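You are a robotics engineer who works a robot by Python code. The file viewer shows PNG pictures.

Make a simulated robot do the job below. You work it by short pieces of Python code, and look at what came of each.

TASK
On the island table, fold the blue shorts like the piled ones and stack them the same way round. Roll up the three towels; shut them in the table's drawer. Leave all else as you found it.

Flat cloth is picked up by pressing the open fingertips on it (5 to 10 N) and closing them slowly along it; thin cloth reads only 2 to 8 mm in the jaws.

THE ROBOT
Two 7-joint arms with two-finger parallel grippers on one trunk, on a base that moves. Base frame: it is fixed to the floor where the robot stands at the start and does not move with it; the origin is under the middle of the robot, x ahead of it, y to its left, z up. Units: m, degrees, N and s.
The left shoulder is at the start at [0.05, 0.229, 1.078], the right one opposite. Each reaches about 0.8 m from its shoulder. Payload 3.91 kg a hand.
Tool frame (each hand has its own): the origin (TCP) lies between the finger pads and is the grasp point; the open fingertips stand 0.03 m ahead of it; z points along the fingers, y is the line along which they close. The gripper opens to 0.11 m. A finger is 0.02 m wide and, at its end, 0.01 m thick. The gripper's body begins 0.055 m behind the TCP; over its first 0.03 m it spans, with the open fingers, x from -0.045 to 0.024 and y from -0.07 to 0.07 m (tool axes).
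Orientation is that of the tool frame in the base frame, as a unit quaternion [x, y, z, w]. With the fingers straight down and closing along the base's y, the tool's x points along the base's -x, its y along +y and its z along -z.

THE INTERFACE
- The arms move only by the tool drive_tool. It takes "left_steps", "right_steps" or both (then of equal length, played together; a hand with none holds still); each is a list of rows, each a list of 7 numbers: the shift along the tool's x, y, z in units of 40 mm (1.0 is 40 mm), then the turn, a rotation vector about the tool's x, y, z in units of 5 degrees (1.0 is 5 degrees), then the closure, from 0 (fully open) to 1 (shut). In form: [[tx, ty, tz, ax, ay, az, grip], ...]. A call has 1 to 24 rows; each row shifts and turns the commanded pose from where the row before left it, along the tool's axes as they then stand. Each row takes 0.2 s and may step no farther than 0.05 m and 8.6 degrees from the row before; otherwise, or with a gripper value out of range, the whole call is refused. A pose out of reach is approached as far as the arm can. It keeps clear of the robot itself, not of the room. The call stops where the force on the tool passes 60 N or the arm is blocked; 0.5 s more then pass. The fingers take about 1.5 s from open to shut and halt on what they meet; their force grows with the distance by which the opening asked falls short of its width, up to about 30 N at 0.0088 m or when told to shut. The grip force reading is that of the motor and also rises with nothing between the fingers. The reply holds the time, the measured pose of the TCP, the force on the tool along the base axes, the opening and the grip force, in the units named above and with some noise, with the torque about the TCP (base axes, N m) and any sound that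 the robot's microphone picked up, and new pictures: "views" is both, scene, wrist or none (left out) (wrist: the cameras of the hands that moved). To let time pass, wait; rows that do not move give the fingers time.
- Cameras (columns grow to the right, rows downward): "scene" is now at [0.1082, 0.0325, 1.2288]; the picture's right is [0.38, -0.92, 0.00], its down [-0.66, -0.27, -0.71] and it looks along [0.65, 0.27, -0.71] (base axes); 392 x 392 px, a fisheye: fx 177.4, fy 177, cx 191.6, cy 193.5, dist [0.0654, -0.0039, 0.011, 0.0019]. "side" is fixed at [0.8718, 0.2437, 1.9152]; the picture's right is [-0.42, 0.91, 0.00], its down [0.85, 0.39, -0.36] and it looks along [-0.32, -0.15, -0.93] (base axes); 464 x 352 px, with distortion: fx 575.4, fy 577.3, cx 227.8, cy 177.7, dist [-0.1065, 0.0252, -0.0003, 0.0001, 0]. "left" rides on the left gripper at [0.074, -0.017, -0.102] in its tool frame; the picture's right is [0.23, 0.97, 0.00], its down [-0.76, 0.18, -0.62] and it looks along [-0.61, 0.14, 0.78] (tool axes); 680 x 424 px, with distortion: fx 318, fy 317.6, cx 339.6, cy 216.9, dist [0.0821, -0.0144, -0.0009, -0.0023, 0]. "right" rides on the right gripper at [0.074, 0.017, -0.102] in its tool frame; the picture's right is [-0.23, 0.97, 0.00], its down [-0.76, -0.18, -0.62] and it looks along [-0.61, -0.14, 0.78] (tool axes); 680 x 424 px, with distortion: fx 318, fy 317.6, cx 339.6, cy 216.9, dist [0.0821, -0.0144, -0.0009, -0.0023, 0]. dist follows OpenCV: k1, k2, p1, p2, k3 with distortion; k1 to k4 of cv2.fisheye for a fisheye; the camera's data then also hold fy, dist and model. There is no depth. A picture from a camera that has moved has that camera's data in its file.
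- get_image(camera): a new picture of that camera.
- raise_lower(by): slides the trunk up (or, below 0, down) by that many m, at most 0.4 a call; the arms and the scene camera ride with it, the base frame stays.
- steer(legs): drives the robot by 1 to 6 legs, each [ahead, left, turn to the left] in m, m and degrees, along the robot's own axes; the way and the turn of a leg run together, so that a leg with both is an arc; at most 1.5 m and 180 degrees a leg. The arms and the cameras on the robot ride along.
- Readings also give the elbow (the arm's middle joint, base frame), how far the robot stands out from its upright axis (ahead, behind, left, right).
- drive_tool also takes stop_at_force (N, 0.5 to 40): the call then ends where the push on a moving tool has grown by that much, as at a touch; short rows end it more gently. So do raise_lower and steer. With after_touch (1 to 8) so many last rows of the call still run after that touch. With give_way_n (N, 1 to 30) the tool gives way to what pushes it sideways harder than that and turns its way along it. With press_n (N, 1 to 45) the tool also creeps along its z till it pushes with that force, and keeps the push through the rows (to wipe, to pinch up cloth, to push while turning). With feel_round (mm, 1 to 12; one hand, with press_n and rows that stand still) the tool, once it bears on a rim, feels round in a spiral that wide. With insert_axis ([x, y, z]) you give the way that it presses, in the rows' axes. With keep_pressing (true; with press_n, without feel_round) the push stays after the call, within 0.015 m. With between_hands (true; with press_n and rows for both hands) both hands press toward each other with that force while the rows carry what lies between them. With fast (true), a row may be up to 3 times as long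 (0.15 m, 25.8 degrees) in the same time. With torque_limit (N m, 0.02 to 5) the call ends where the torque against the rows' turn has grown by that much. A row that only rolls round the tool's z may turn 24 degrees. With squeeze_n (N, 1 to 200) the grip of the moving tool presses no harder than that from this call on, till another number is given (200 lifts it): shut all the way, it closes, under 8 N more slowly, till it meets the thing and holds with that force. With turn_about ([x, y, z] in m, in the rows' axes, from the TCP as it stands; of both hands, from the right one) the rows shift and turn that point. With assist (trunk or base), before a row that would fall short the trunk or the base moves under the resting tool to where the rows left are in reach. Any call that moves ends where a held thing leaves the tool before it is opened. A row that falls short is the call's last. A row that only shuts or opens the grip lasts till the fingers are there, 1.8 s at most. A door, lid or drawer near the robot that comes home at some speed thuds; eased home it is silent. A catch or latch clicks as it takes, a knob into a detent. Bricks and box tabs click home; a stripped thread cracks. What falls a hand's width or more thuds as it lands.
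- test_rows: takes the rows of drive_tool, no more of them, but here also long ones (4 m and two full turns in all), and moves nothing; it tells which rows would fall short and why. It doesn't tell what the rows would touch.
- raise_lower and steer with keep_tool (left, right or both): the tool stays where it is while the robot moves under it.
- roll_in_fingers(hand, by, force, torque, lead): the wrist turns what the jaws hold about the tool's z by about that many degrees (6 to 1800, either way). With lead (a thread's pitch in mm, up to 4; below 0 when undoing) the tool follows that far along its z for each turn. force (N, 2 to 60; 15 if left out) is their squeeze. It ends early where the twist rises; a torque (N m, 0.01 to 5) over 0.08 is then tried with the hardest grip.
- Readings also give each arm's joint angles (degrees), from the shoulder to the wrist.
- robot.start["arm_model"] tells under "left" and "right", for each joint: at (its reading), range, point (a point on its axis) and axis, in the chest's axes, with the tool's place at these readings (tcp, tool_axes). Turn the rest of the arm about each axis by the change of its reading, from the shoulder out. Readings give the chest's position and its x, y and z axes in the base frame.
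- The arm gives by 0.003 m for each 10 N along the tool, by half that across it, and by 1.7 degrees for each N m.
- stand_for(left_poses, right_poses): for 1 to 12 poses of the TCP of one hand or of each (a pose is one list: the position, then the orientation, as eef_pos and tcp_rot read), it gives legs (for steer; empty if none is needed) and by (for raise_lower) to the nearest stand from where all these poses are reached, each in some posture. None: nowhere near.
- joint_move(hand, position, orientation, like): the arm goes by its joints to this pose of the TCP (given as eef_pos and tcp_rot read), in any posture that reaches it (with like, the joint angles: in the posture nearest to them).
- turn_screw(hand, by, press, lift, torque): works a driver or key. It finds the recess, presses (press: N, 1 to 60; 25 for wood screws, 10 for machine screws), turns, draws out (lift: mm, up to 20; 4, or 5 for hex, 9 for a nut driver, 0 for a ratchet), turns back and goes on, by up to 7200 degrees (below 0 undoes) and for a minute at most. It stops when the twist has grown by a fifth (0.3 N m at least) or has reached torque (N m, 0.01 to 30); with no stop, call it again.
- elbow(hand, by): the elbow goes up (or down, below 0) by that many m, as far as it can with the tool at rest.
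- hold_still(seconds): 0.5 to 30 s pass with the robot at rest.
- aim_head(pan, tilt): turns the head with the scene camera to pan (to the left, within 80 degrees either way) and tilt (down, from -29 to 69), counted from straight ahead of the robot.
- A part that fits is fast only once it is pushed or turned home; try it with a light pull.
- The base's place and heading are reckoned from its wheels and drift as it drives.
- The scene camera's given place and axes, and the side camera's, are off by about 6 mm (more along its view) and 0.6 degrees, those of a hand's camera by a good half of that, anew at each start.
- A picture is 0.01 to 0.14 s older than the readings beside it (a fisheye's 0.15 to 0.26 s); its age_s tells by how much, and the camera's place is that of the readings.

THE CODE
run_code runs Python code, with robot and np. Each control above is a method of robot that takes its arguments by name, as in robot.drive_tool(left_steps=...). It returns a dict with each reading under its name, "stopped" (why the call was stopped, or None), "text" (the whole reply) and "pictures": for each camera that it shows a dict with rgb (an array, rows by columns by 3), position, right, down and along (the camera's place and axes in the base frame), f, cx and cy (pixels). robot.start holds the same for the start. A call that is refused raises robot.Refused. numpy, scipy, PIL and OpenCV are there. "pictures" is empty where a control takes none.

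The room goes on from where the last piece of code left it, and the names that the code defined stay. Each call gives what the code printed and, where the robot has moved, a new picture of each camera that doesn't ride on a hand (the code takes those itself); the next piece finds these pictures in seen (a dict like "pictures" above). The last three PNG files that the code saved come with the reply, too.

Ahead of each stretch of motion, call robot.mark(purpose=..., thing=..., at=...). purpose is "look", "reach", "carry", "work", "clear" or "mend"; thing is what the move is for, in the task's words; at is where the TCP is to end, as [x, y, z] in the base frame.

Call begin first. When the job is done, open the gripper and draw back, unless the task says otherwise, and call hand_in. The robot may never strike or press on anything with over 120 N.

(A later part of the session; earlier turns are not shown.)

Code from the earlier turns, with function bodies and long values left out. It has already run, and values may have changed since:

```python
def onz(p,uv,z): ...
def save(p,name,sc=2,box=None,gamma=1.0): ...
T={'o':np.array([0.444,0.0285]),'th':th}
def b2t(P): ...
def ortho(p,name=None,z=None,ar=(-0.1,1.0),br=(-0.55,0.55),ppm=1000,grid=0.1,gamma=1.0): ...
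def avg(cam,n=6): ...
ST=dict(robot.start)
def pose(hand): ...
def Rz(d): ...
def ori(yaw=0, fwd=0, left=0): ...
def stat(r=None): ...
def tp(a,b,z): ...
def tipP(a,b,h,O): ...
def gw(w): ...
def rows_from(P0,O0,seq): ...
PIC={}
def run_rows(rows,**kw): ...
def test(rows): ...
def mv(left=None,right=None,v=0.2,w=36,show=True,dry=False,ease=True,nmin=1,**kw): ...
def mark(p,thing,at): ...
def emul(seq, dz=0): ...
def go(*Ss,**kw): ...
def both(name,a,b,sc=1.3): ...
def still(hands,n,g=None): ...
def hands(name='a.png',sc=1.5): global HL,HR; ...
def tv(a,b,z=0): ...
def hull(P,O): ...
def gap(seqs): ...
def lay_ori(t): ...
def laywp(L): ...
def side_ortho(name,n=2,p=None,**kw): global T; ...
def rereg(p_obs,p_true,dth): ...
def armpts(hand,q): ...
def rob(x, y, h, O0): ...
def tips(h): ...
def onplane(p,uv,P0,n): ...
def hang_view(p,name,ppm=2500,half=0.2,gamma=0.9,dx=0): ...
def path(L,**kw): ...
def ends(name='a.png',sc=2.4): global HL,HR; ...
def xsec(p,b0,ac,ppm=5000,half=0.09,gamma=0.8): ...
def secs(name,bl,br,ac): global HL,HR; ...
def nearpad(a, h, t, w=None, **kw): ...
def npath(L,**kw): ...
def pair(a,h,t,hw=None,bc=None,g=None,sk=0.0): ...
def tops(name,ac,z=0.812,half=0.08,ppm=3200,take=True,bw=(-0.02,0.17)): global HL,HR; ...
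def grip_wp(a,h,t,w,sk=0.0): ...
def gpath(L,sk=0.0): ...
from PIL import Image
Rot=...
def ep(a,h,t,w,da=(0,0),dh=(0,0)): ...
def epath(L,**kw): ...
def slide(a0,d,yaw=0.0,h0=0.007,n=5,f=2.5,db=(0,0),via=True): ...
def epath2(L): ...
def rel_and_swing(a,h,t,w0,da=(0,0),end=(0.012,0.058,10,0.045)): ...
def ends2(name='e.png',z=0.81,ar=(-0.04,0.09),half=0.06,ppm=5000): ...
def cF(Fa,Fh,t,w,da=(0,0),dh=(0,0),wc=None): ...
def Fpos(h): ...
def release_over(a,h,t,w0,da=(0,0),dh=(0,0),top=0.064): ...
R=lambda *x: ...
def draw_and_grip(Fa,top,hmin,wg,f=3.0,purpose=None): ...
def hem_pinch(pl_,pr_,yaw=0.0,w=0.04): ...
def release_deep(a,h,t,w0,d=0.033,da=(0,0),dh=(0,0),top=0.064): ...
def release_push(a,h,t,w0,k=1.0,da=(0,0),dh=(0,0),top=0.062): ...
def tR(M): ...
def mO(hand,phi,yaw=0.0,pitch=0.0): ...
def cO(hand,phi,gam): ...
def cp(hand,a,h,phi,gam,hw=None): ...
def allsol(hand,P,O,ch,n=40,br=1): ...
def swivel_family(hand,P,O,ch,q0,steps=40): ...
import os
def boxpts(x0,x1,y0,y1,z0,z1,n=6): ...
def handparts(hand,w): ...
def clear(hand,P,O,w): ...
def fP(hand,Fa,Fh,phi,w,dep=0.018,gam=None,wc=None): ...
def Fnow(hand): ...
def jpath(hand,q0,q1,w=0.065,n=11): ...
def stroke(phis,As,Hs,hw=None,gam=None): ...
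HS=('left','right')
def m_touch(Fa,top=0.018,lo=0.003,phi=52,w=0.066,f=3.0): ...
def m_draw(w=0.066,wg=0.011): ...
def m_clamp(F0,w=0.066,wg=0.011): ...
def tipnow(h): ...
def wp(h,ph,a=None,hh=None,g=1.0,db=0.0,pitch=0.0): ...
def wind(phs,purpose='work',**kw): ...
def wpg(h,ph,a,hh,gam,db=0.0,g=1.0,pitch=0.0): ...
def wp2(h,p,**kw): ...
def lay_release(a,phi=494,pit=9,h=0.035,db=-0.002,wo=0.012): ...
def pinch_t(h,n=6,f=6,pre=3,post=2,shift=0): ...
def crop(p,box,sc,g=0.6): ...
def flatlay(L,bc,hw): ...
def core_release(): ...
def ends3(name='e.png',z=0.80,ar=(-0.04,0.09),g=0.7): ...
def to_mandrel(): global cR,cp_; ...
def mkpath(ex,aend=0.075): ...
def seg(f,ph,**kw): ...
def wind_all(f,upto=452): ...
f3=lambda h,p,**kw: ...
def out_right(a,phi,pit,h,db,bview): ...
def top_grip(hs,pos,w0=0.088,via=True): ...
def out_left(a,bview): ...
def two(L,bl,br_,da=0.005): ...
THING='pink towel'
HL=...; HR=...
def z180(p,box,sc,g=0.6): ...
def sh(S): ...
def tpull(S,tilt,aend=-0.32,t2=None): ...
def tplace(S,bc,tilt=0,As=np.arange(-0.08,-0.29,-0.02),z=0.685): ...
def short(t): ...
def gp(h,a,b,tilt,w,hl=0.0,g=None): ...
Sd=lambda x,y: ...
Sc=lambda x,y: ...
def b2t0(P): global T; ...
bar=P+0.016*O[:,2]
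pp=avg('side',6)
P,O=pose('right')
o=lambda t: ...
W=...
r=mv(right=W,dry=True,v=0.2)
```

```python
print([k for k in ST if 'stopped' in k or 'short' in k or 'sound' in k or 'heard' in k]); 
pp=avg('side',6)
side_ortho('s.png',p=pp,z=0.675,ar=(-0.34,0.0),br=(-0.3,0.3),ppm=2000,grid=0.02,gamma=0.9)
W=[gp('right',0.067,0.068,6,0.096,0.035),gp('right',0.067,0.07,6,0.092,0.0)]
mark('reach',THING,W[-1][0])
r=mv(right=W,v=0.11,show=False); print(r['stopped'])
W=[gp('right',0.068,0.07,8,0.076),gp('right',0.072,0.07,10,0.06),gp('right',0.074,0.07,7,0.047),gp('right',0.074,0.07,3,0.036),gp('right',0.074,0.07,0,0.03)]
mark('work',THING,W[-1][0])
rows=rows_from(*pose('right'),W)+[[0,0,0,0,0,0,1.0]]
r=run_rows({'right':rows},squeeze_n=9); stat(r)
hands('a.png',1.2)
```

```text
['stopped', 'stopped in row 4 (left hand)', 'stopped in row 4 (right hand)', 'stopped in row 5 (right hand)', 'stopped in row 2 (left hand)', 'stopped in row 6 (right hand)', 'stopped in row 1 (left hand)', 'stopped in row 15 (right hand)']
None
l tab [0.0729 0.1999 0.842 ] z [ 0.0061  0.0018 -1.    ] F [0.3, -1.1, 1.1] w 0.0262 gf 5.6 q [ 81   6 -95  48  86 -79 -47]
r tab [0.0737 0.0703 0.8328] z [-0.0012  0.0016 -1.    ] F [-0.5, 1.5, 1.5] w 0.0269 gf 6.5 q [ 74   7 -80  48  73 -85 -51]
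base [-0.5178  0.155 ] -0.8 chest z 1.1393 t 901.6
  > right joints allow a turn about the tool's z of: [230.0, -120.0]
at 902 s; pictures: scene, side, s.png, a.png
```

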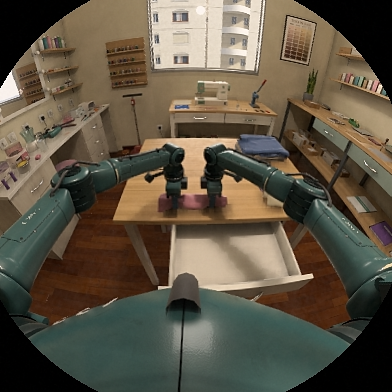

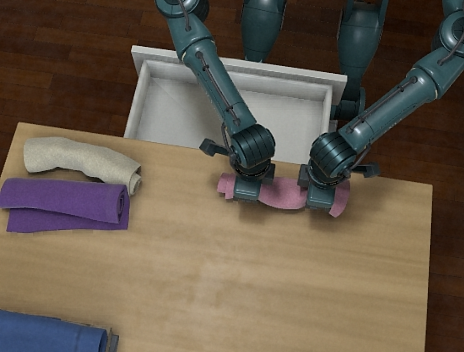

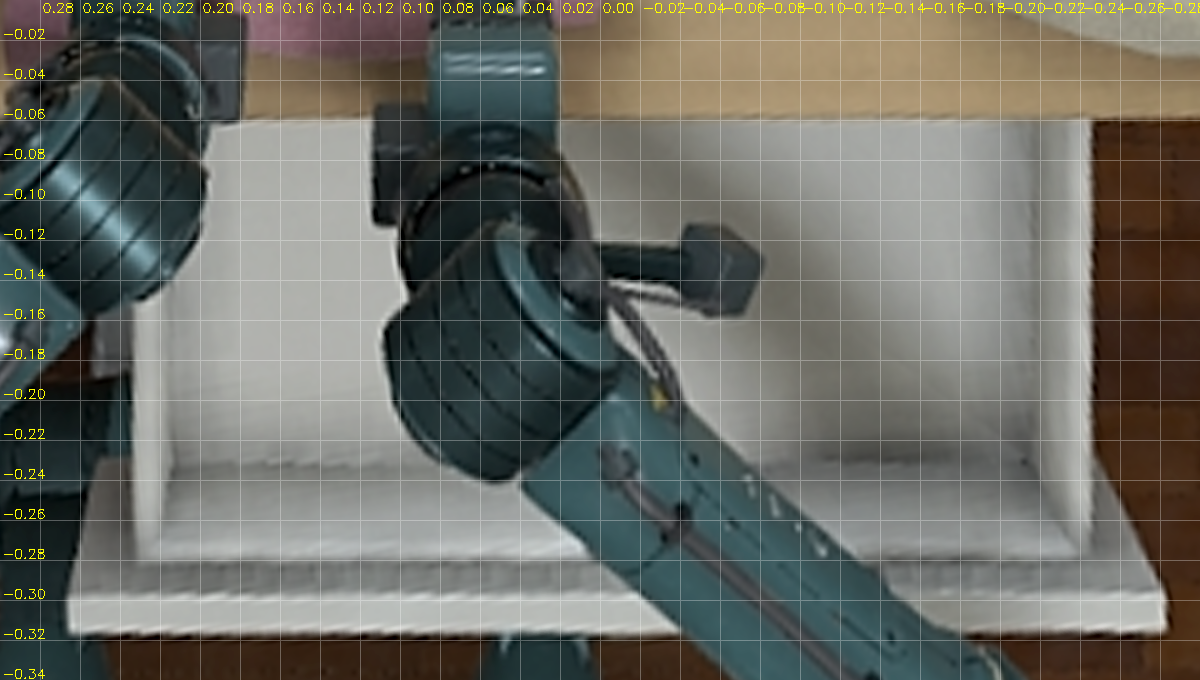

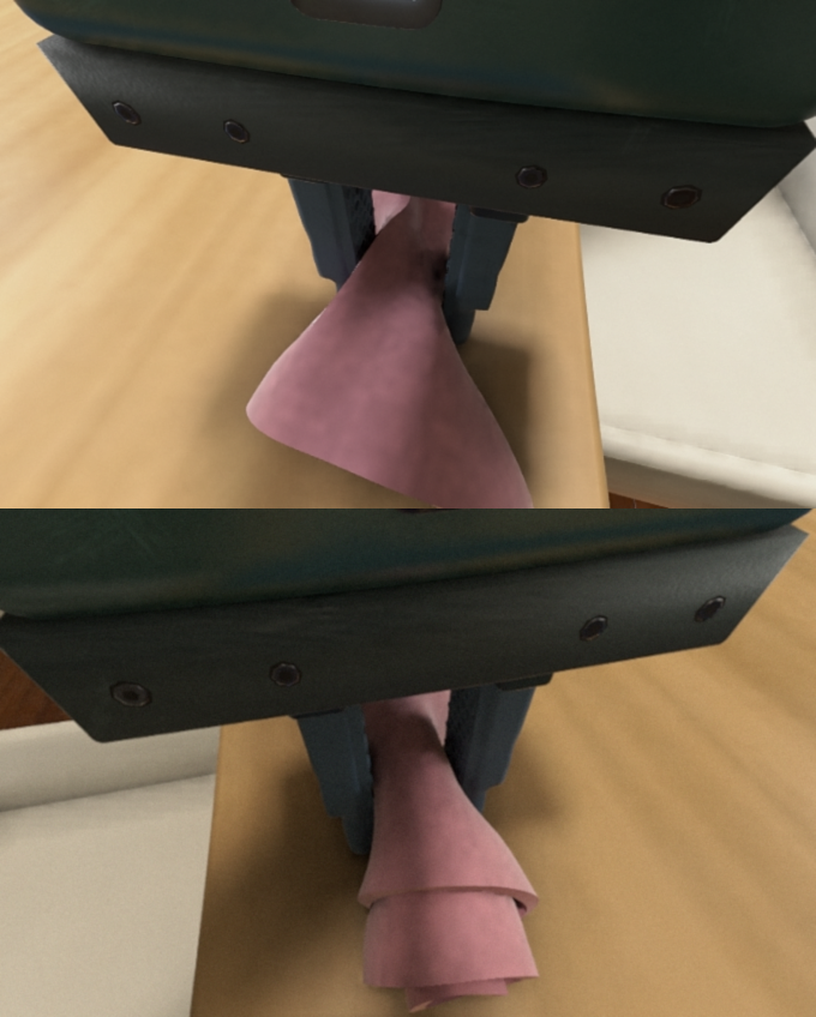

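```python
ZF=0.675
def tw(L,bl,br_):
    """two hands, list of (a, z of tip centre, tilt, g[, db])"""
    out={}
    for h,s,b,dz in (('left',1,bl,0.0045),('right',-1,br_,0.0)):
        W=[]
        for x in L:
            O=ori(-90*s,x[2],0); db=x[4] if len(x)>4 else 0
            W.append((tp(x[0],b+db,x[1]+dz)-0.03*O[:,2],O,x[3]))
        out[h]=W
    return out
BL_,BR_=0.112,-0.018
L=[(0.055,0.845,0,1.0,0.083),(-0.01,0.875,0,1.0,0.06),(-0.09,0.85,0,1.0,0.02),(-0.125,0.765,0,1.0,0.0)]
W=tw(L,BL_,BR_)
r=mv(**W,dry=True,v=0.16)
if 'every row' in r['text']:
    mark('carry',THING,tp(-0.195,0.112,0.715))
    r=mv(**W,v=0.16)
    hands('a.png',1.2)
    ps=avg('scene',6); save(ps,'c.png',7,(140,200,300,300),gamma=0.7)
    pp=avg('side',5); save(pp,'d.png',4,(130,40,380,200),gamma=0.7)
```

```text
11 rows: every row is in reach
l tab [-0.1252  0.1123  0.7989] z [-0.0023  0.0033 -1.    ] F [0.2, -0.8, 0.5] w 0.0262 gf 6.3 q [  76    8 -101   91   76  -77   -4]
r tab [-0.1253 -0.0183  0.7945] z [ 0.0035 -0.0049 -1.    ] F [0.5, 0.4, -0.8] w 0.0253 gf 5.1 q [ 60  44 -84 110  65 -84 -25]
base [-0.5178  0.155 ] -0.8 chest z 1.1399 t 904.4
  > left joints allow a turn about the tool's z of: [170.0, -210.0]
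  > right joints allow a turn about the tool's z of: [220.0, -150.0]
  err left 0.7 mm 0.4 deg
  err right 0.7 mm 0.4 deg
at 904 s; pictures: scene, side, a.png, c.png, d.png
```

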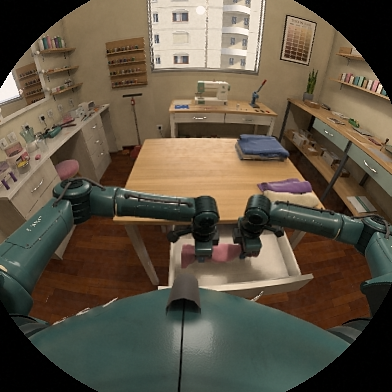

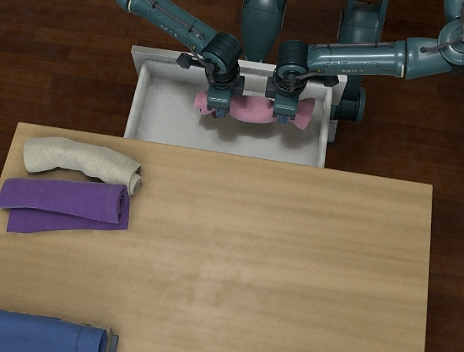

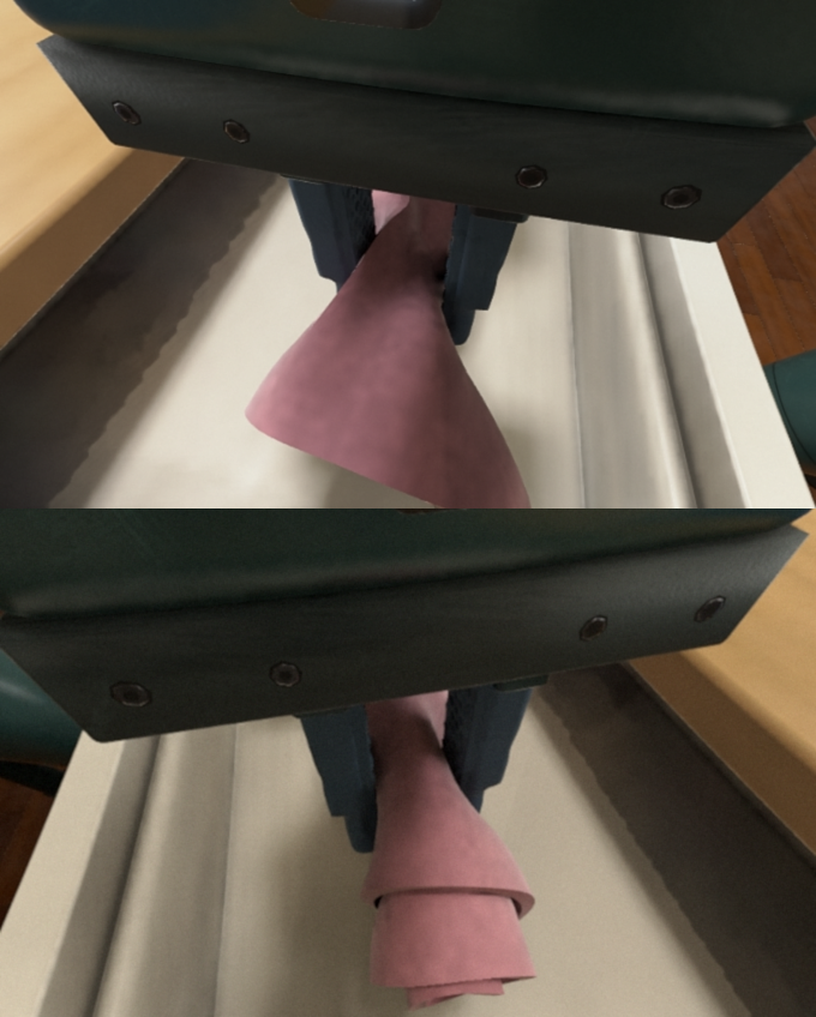

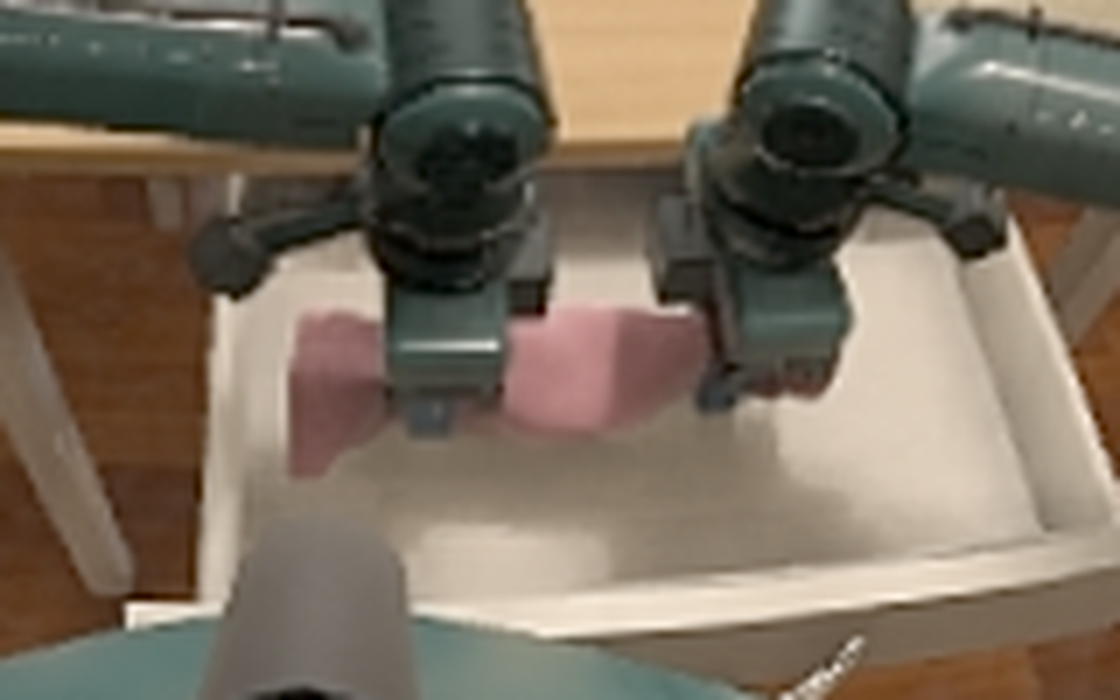

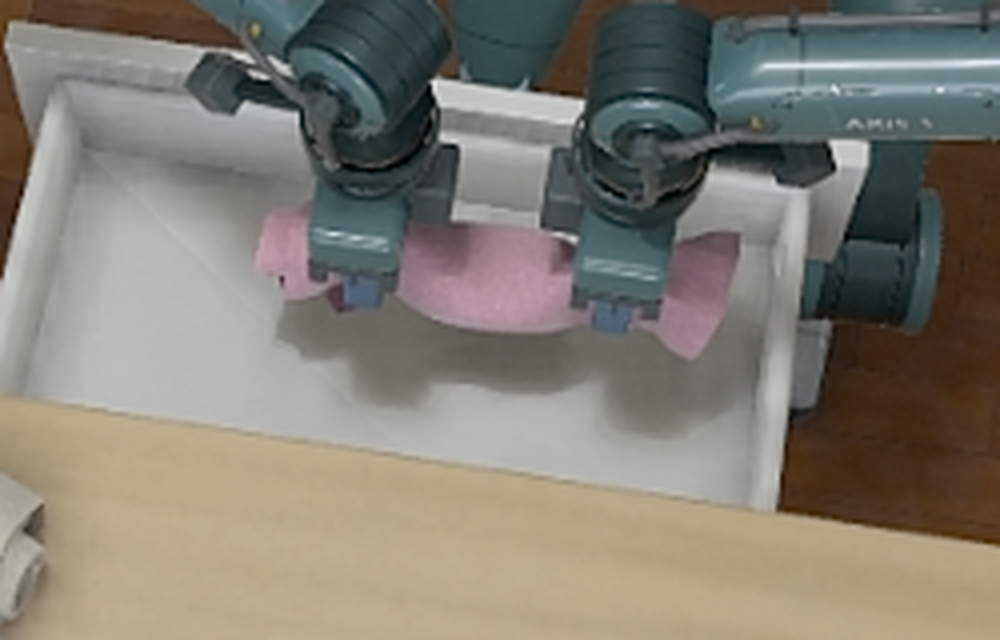

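```python
def hd2raw(x,y,sc=1.2,lower=False):
    if lower: y-=424*sc
    return np.array([679-(x/sc-0.08),423-(y/sc-0.08)])
for z in (0.66,0.665,0.67,0.675,0.68):
    print(z,'L',np.round(b2t(onz(HL,np.array([hd2raw(570,240),hd2raw(585,495)]),z))[:,:2],4).tolist(),'R',np.round(b2t(onz(HR,np.array([hd2raw(238,740,lower=True),hd2raw(216,1005,lower=True)]),z))[:,:2],4).tolist(),'side',round(-0.231+0.565*(z-0.675),4))
for z in (0.765,0.77,0.775):
    print('panel top inner',z,'L',np.round(b2t(onz(HL,np.array([hd2raw(673,245),hd2raw(752,495)]),z))[:,:2],4).tolist(),'R',np.round(b2t(onz(HR,np.array([hd2raw(128,745,lower=True),hd2raw(57,1005,lower=True)]),z))[:,:2],4).tolist())
for z in (0.735,0.74,0.745,0.75):
    print('wall top outer',z,'L',np.round(b2t(onz(HL,np.array([hd2raw(638,240),hd2raw(693,495)]),z))[:,:2],4).tolist(),'R',np.round(b2t(onz(HR,np.array([hd2raw(163,740,lower=True),hd2raw(112,1005,lower=True)]),z))[:,:2],4).tolist())
print('edge L',b2t(onz(HL,np.array([hd2raw(150,162),hd2raw(10,255)]),0.797)),'R',b2t(onz(HR,np.array([hd2raw(670,668,lower=True),hd2raw(810,775,lower=True)]),0.797)))
```

```text
0.66 L [[-0.2266, -0.0366], [-0.226, 0.1389]] R [[-0.2301, 0.1375], [-0.2314, -0.0443]] side -0.2395
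0.665 L [[-0.2249, -0.032], [-0.2243, 0.1399]] R [[-0.2283, 0.1326], [-0.2295, -0.0453]] side -0.2367
0.67 L [[-0.2231, -0.0274], [-0.2225, 0.1408]] R [[-0.2264, 0.1278], [-0.2277, -0.0463]] side -0.2338
0.675 L [[-0.2214, -0.0228], [-0.2208, 0.1418]] R [[-0.2246, 0.1229], [-0.2258, -0.0473]] side -0.231
0.68 L [[-0.2196, -0.0182], [-0.2191, 0.1428]] R [[-0.2228, 0.118], [-0.224, -0.0483]] side -0.2282
panel top inner 0.765 L [[-0.2328, 0.0534], [-0.235, 0.1472]] R [[-0.2367, 0.0426], [-0.2342, -0.0544]]
panel top inner 0.77 L [[-0.2295, 0.0582], [-0.2316, 0.1486]] R [[-0.2332, 0.0375], [-0.2307, -0.0558]]
panel top inner 0.775 L [[-0.2262, 0.0631], [-0.2282, 0.1501]] R [[-0.2297, 0.0324], [-0.2273, -0.0573]]
wall top outer 0.735 L [[-0.2357, 0.0245], [-0.2361, 0.1439]] R [[-0.2412, 0.0732], [-0.2373, -0.0505]]
wall top outer 0.74 L [[-0.2329, 0.0294], [-0.2333, 0.1452]] R [[-0.2382, 0.0681], [-0.2344, -0.0518]]
wall top outer 0.745 L [[-0.2301, 0.0342], [-0.2305, 0.1465]] R [[-0.2352, 0.063], [-0.2315, -0.0531]]
wall top outer 0.75 L [[-0.2273, 0.0391], [-0.2277, 0.1477]] R [[-0.2321, 0.0579], [-0.2287, -0.0544]]
edge L [[-0.012   0.0853  0.797 ]
 [ 0.0008  0.1369  0.797 ]] R [[-0.0158  0.0051  0.797 ]
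 [-0.0091 -0.049   0.797 ]]
at 904 s; pictures: none, as the robot has not moved
```

```python
def rp(ar,zlow,t,w,g=None):
    tr=np.radians(t)
    return (ar+w/2*np.cos(tr),zlow+(w/2+0.01)*abs(np.sin(tr)),t,gw(w) if g is None else g)
W=tw([(-0.138,0.722,-3,1.0),(-0.165,0.697,-9,1.0),rp(-0.196,0.687,-13,0.026,1.0)],BL_,BR_)
r=mv(**W,dry=True,v=0.09)
if 'every row' in r['text']:
    r=mv(**W,v=0.09,show=False); print(r['stopped'])
    if not r['stopped']:
        r=mv(**tw([rp(-0.202,0.676,-14,0.026,1.0)],BL_,BR_),v=0.02,ease=False,stop_at_force=3)
    hands('a.png',1.2)
    pp=avg('side',5); save(pp,'d.png',4,(130,20,380,180),gamma=0.7)
```

```text
7 rows: every row is in reach
None
STOPPED stopped in row 2 (right hand): the force on the tool changed by as much as was asked; the commanded pose now lies on the row's line, as far along as the tool got
l tab [-0.1769  0.1115  0.7256] z [-0.2251  0.     -0.9743] F [0.3, -0.9, 2.2] w 0.0262 gf 5.6 q [  66    6 -104   84   80  -74   -9]
r tab [-0.1762 -0.0177  0.7224] z [-0.2273  0.0041 -0.9738] F [1.6, -0.1, 2.3] w 0.0253 gf 5.5 q [ 54  41 -88 103  70 -81 -28]
base [-0.5179  0.155 ] -0.8 chest z 1.1391 t 907.4
  > left joints allow a turn about the tool's z of: [160.0, -210.0]
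  > right joints allow a turn about the tool's z of: [230.0, -140.0]
  > stopped in row 2 (right hand): the force on the tool changed by as much as was asked; the commanded pose now lies on the row's line, as far along as the tool got
  err left 11.7 mm 1.0 deg
  err right 13.2 mm 0.9 deg
at 907 s; pictures: scene, side, a.png, d.png
```

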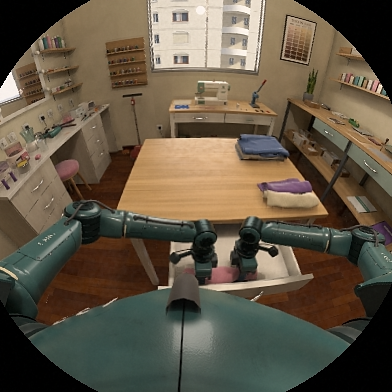

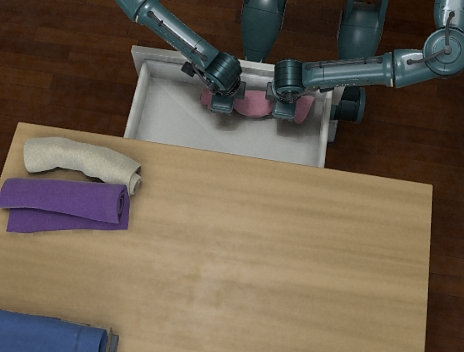

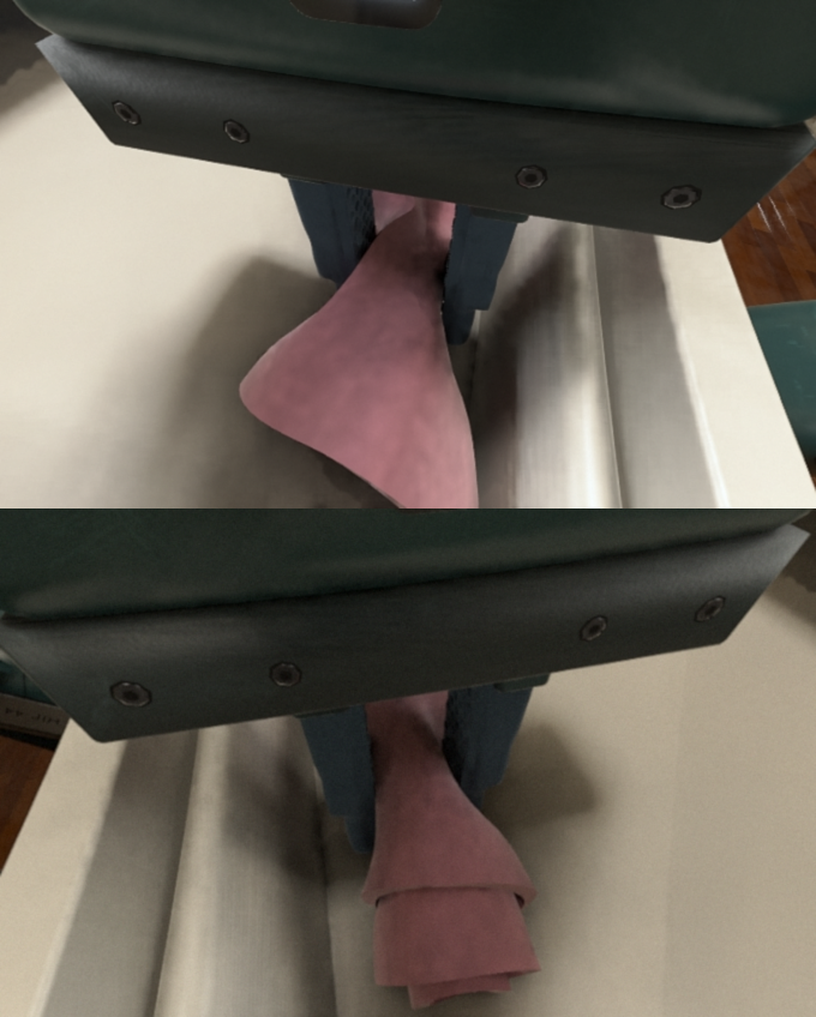

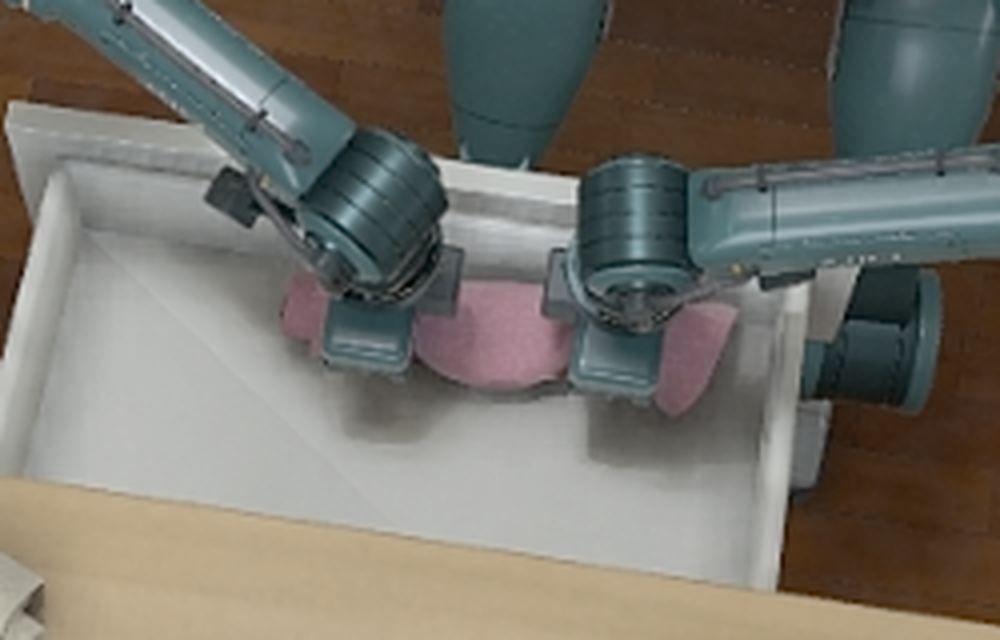

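```python
mark('clear',THING,tp(-0.16,0.112,0.82))
W=tw([rp(-0.2,0.688,-12,0.038),rp(-0.202,0.688,-10,0.05),rp(-0.202,0.688,-9,0.062),rp(-0.202,0.688,-8,0.07)],BL_,BR_)
r=run_rows({h:rows_from(*pose(h),W[h]) for h in HS},squeeze_n=200); print(r['stopped'])
PIC['l1']=avg('left',2);PIC['r1']=avg('right',2)
W=tw([rp(-0.203,0.71,-7,0.076),rp(-0.203,0.745,-4,0.082),rp(-0.198,0.775,0,0.084)],BL_,BR_)
W['left'][-1]=(W['left'][-1][0]+tv(0,0.015,0),)+W['left'][-1][1:]; W['right'][-1]=(W['right'][-1][0]+tv(0,-0.02,0),)+W['right'][-1][1:]
r=mv(**W,v=0.09)
both('b.png',PIC['l1'],PIC['r1'],1.0)
hands('a.png',1.2)
pp=avg('side',5); save(pp,'d.png',4,(130,20,380,180),gamma=0.7)
```

```text
None
l tab [-0.1569  0.1271  0.8095] z [ 0.0054  0.0063 -1.    ] F [0.6, -0.9, 0.4] w 0.0835 gf 0.0 q [  77   12 -102  101   74  -79    3]
r tab [-0.1545 -0.0384  0.8047] z [-0.004   0.0021 -1.    ] F [0.7, 0.0, -0.7] w 0.0835 gf 0.0 q [ 60  50 -84 118  66 -84 -23]
base [-0.5178  0.155 ] -0.8 chest z 1.1388 t 910.2
  > left joints allow a turn about the tool's z of: [170.0, -190.0]
  > right joints allow a turn about the tool's z of: [220.0, -150.0]
  err left 0.9 mm 0.6 deg
  err right 1.6 mm 0.3 deg
at 910 s; pictures: scene, side, b.png, a.png, d.png
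```

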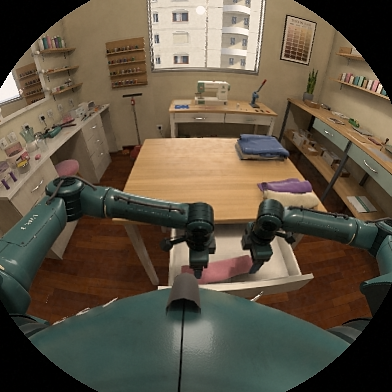

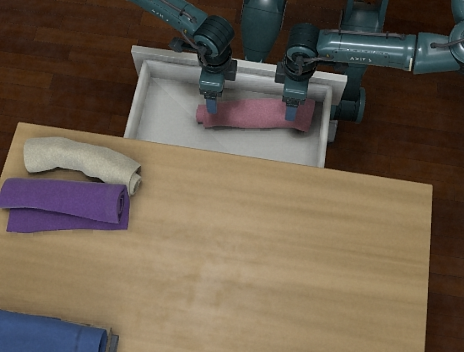

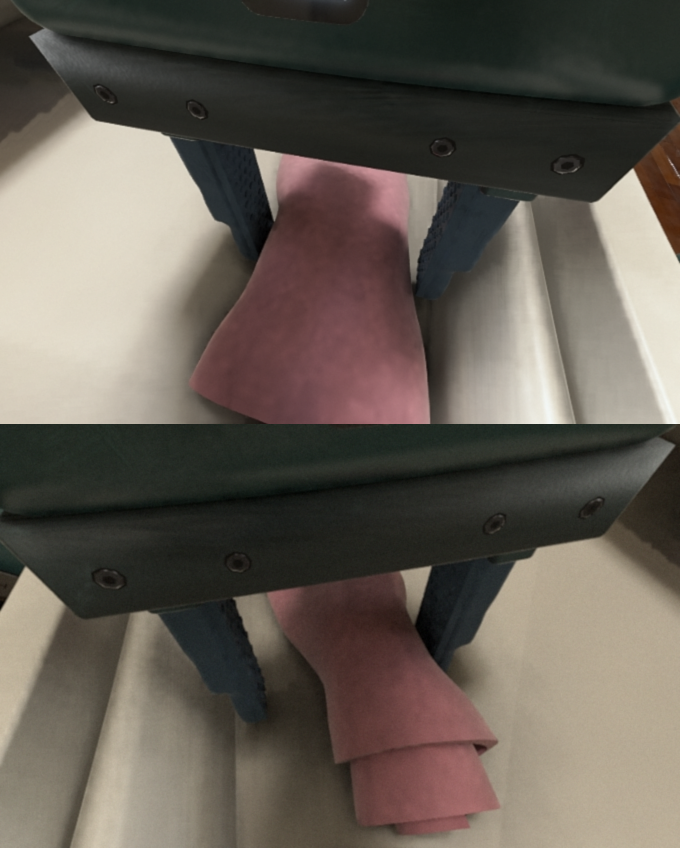

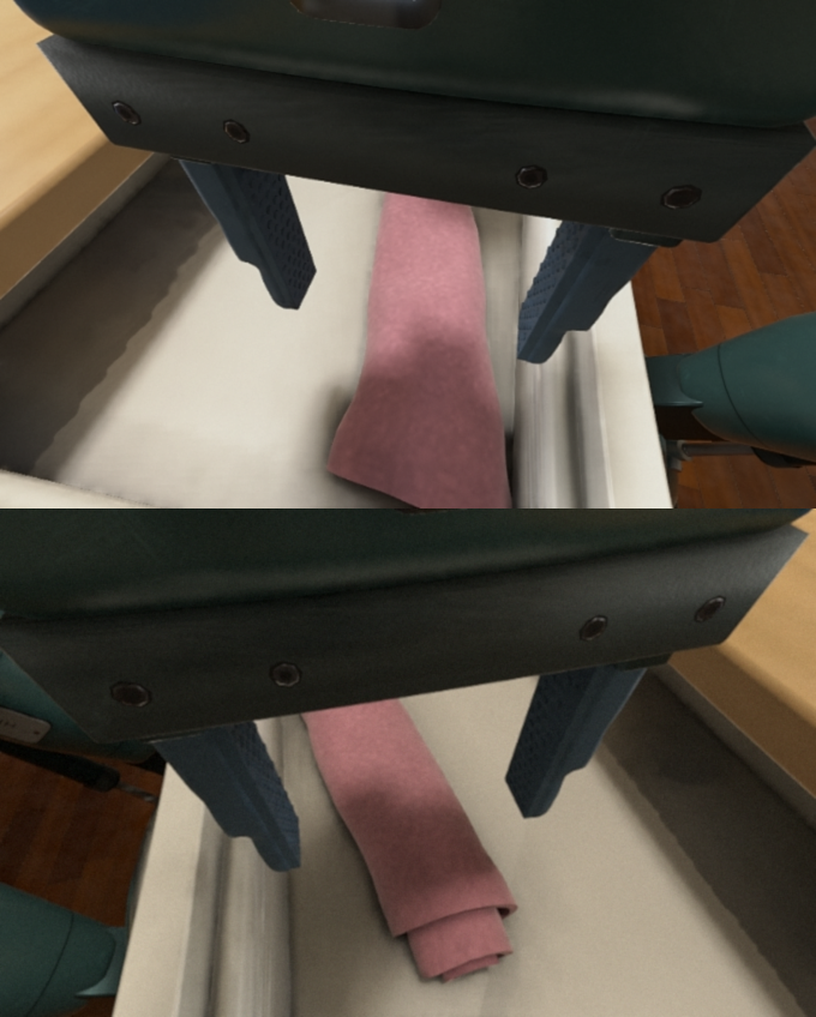

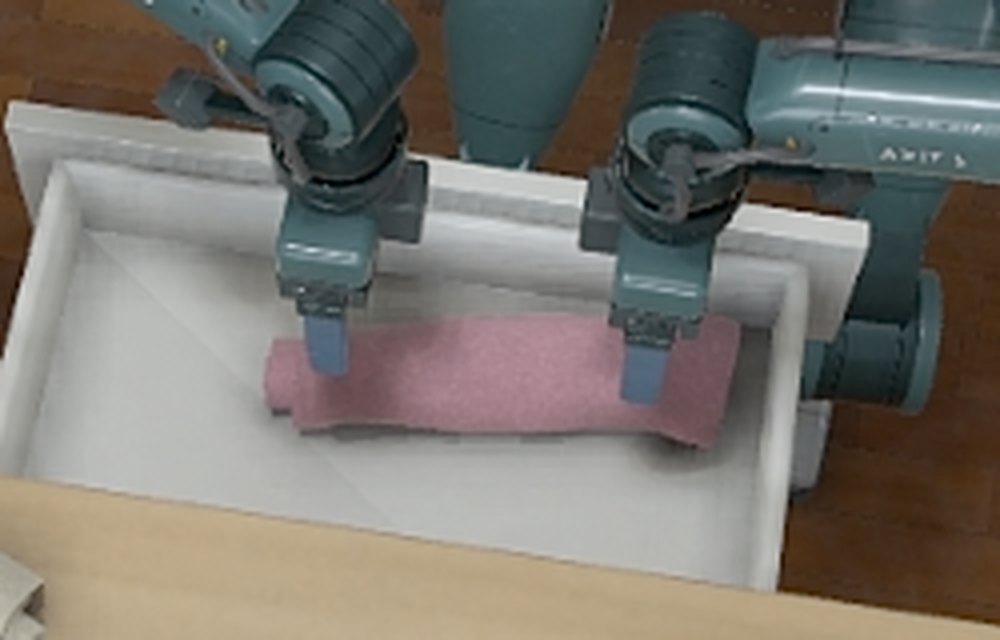

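```python
pp=avg('side',6)
side_ortho('s.png',p=pp,z=0.695,ar=(-0.30,0.0),br=(-0.26,0.26),ppm=2400,grid=0.02,gamma=0.8)
ortho(HL,'l.png',z=0.695,ar=(-0.26,-0.04),br=(0.0,0.23),ppm=3000,grid=0.02,gamma=0.7)
ortho(HR,'r.png',z=0.695,ar=(-0.26,-0.04),br=(-0.13,0.1),ppm=3000,grid=0.02,gamma=0.6)
Image.fromarray(np.hstack([np.array(Image.open('l.png').convert('RGB'))[:655],np.array(Image.open('r.png').convert('RGB'))[:655]])).save('b.png'); os.remove('l.png'); os.remove('r.png')
side_ortho('t.png',p=pp,z=0.82,ar=(-0.02,0.26),br=(-0.46,-0.10),ppm=3000,grid=0.02,gamma=0.7)
```

```text
at 910 s; pictures: s.png, b.png, t.png
```

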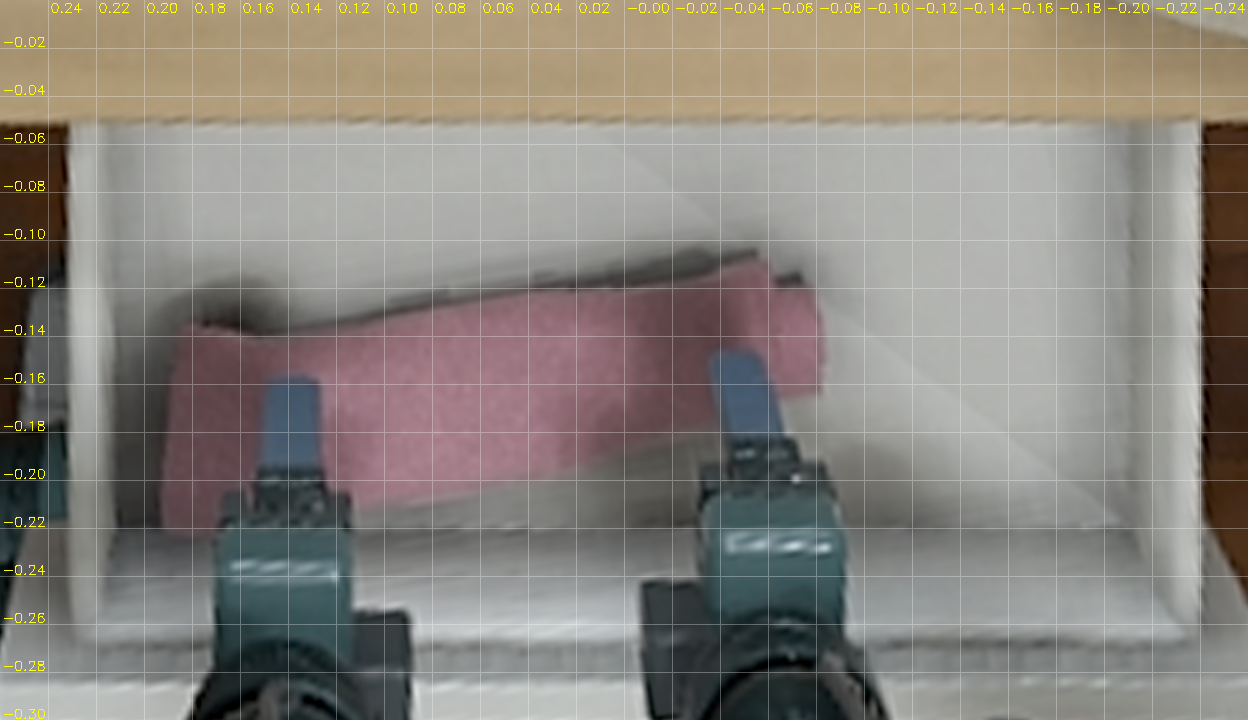

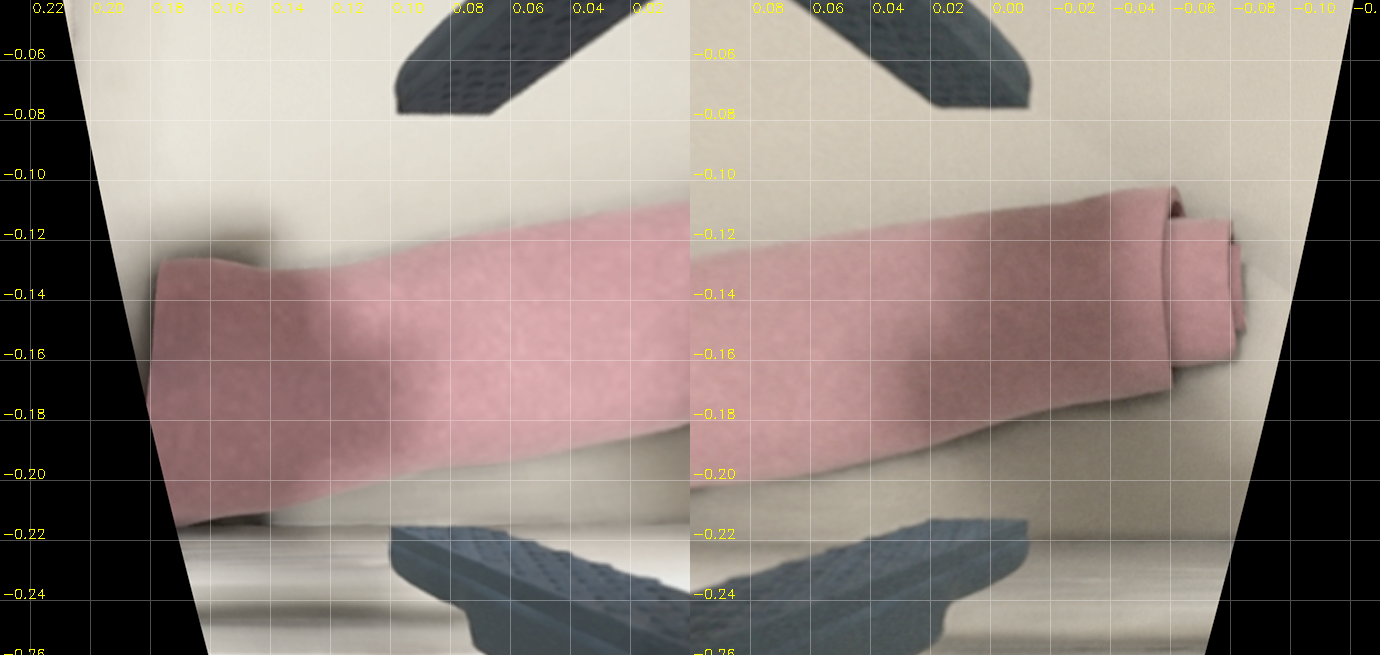

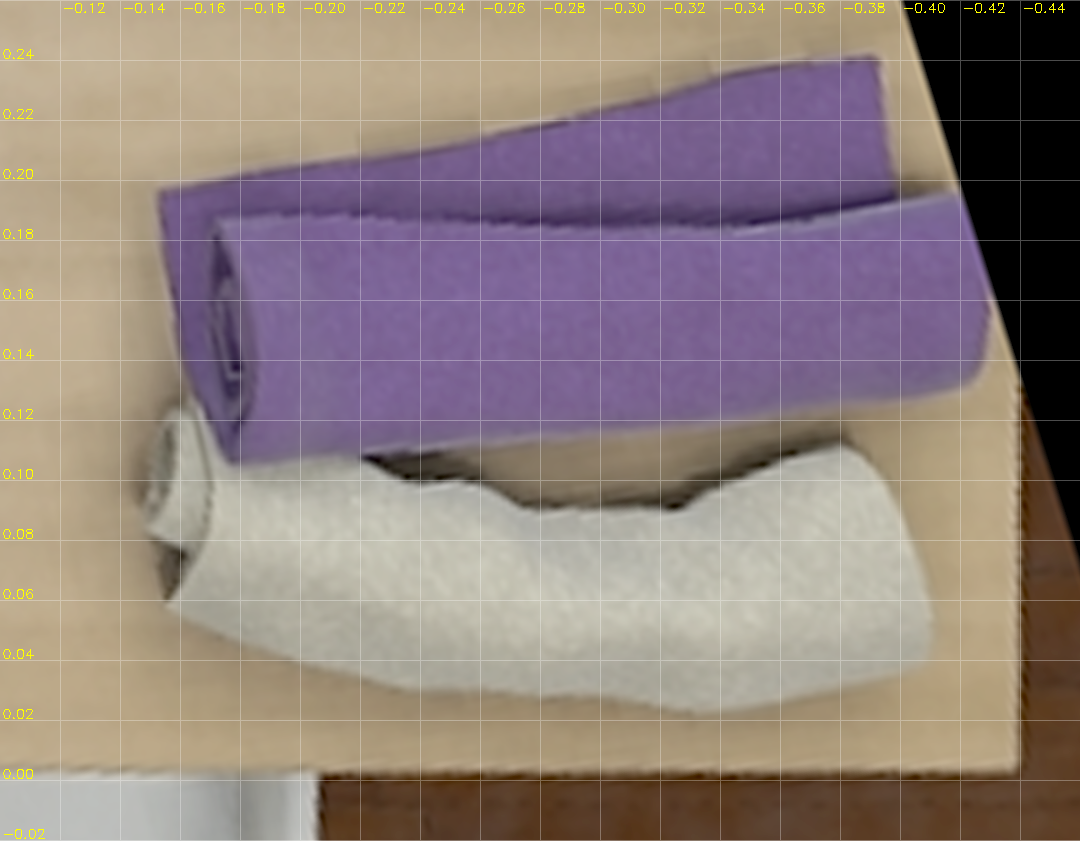

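```python
THING='beige towel'
S=(-0.48,-0.21); d=sh(S)
pre={'left':gp('left',0.066,-0.225,6,0.09,0.07),'right':gp('right',0.06,-0.345,6,0.092,0.075)}
W={}
for h,s in (('left',1),('right',-1)):
    P,O=pose(h)
    W[h]=[(P+tv(0.035,0,0.065),ori(-90*s,3,0),gw(0.086)),(pre[h][0]+d,pre[h][1],pre[h][2])]
chk={h:W[h]+[(x[0]+d,x[1],x[2]) for x in (gp(h,0.07,b,6,0.09),gp(h,0.075,b,0,0.03))] for h,b in (('left',-0.225),('right',-0.345))}
t=test({h:rows_from(*pose(h),chk[h]) for h in HS})['text']; print(t)
r=mv(**W,dry=True)
if 'every row' in t and 'every row' in r['text']:
    mark('reach',THING,pre['left'][0])
    r=mv(**W,v=0.2,show=False); print(r['stopped'])
    r=go((S[0],S[1],0.0))
    hands('a.png',1.2)
```

```text
every row is in reach
7 rows: every row is in reach
None
legs [[ 0.04  -0.365  0.8  ]]
l tab [ 0.0598 -0.2225  0.911 ] z [ 0.1017 -0.0079 -0.9948] F [0.5, -0.6, 0.4] w 0.0893 gf 0.0 q [ 87   8 -93  69  84 -83 -27]
r tab [ 0.0537 -0.3439  0.9123] z [ 0.1043 -0.0013 -0.9945] F [0.0, 0.3, -0.6] w 0.0915 gf 0.1 q [ 77  28 -77  84  73 -92 -37]
base [-0.4799 -0.2094] -1.0 chest z 1.138 t 915.8
at 916 s; pictures: scene, side, a.png
```

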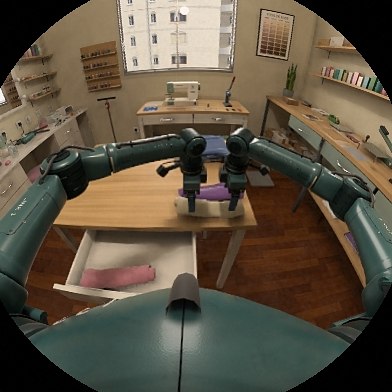

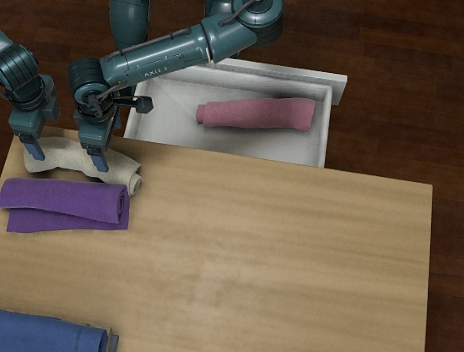

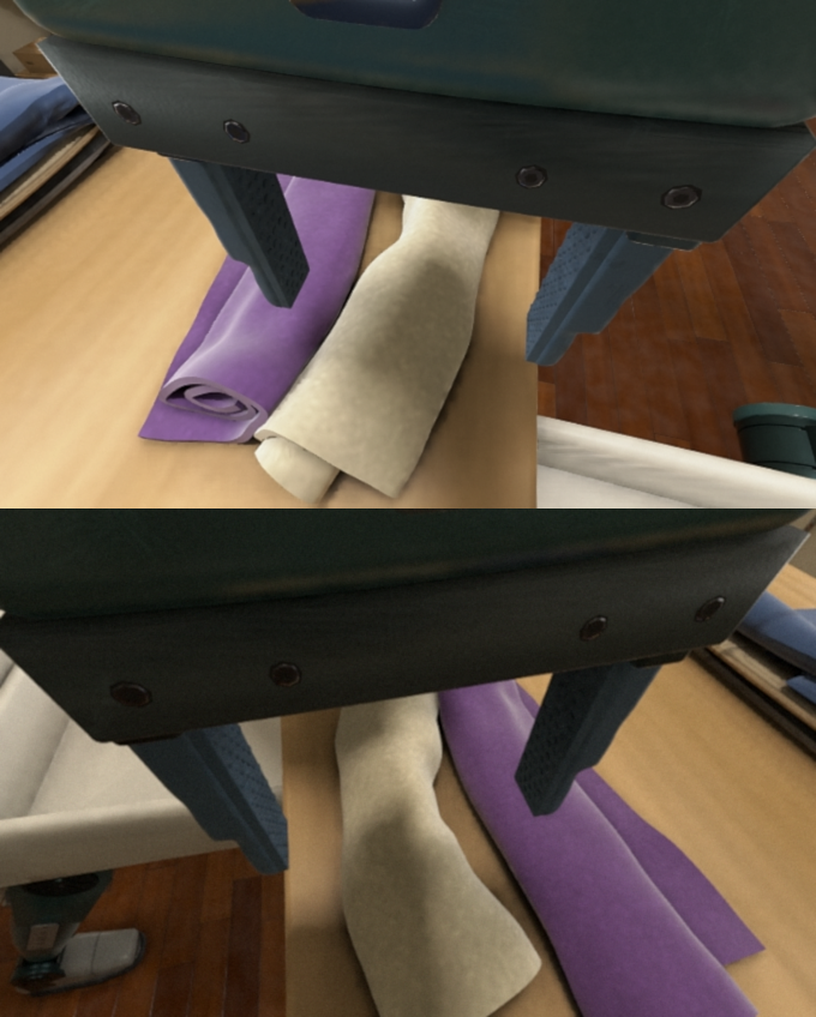

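```python
def two_ortho(name,z,ar,bl,br_,ppm=4000,g=0.7,grid=0.01):
    ims=[]
    for p,b in ((HL,bl),(HR,br_)):
        ortho(p,'_t.png',z=z,ar=ar,br=b,ppm=ppm,grid=grid,gamma=g); ims.append(np.array(Image.open('_t.png').convert('RGB')))
    os.remove('_t.png'); n=min(i.shape[0] for i in ims)
    Image.fromarray(np.hstack([i[:n] for i in ims])).save(name)
two_ortho('b.png',0.815,(-0.02,0.2),(-0.30,-0.13),(-0.43,-0.26))
ps=avg('scene',6); save(ps,'c.png',9,(50,245,180,305),gamma=0.7)
```

```text
at 916 s; pictures: b.png, c.png
```

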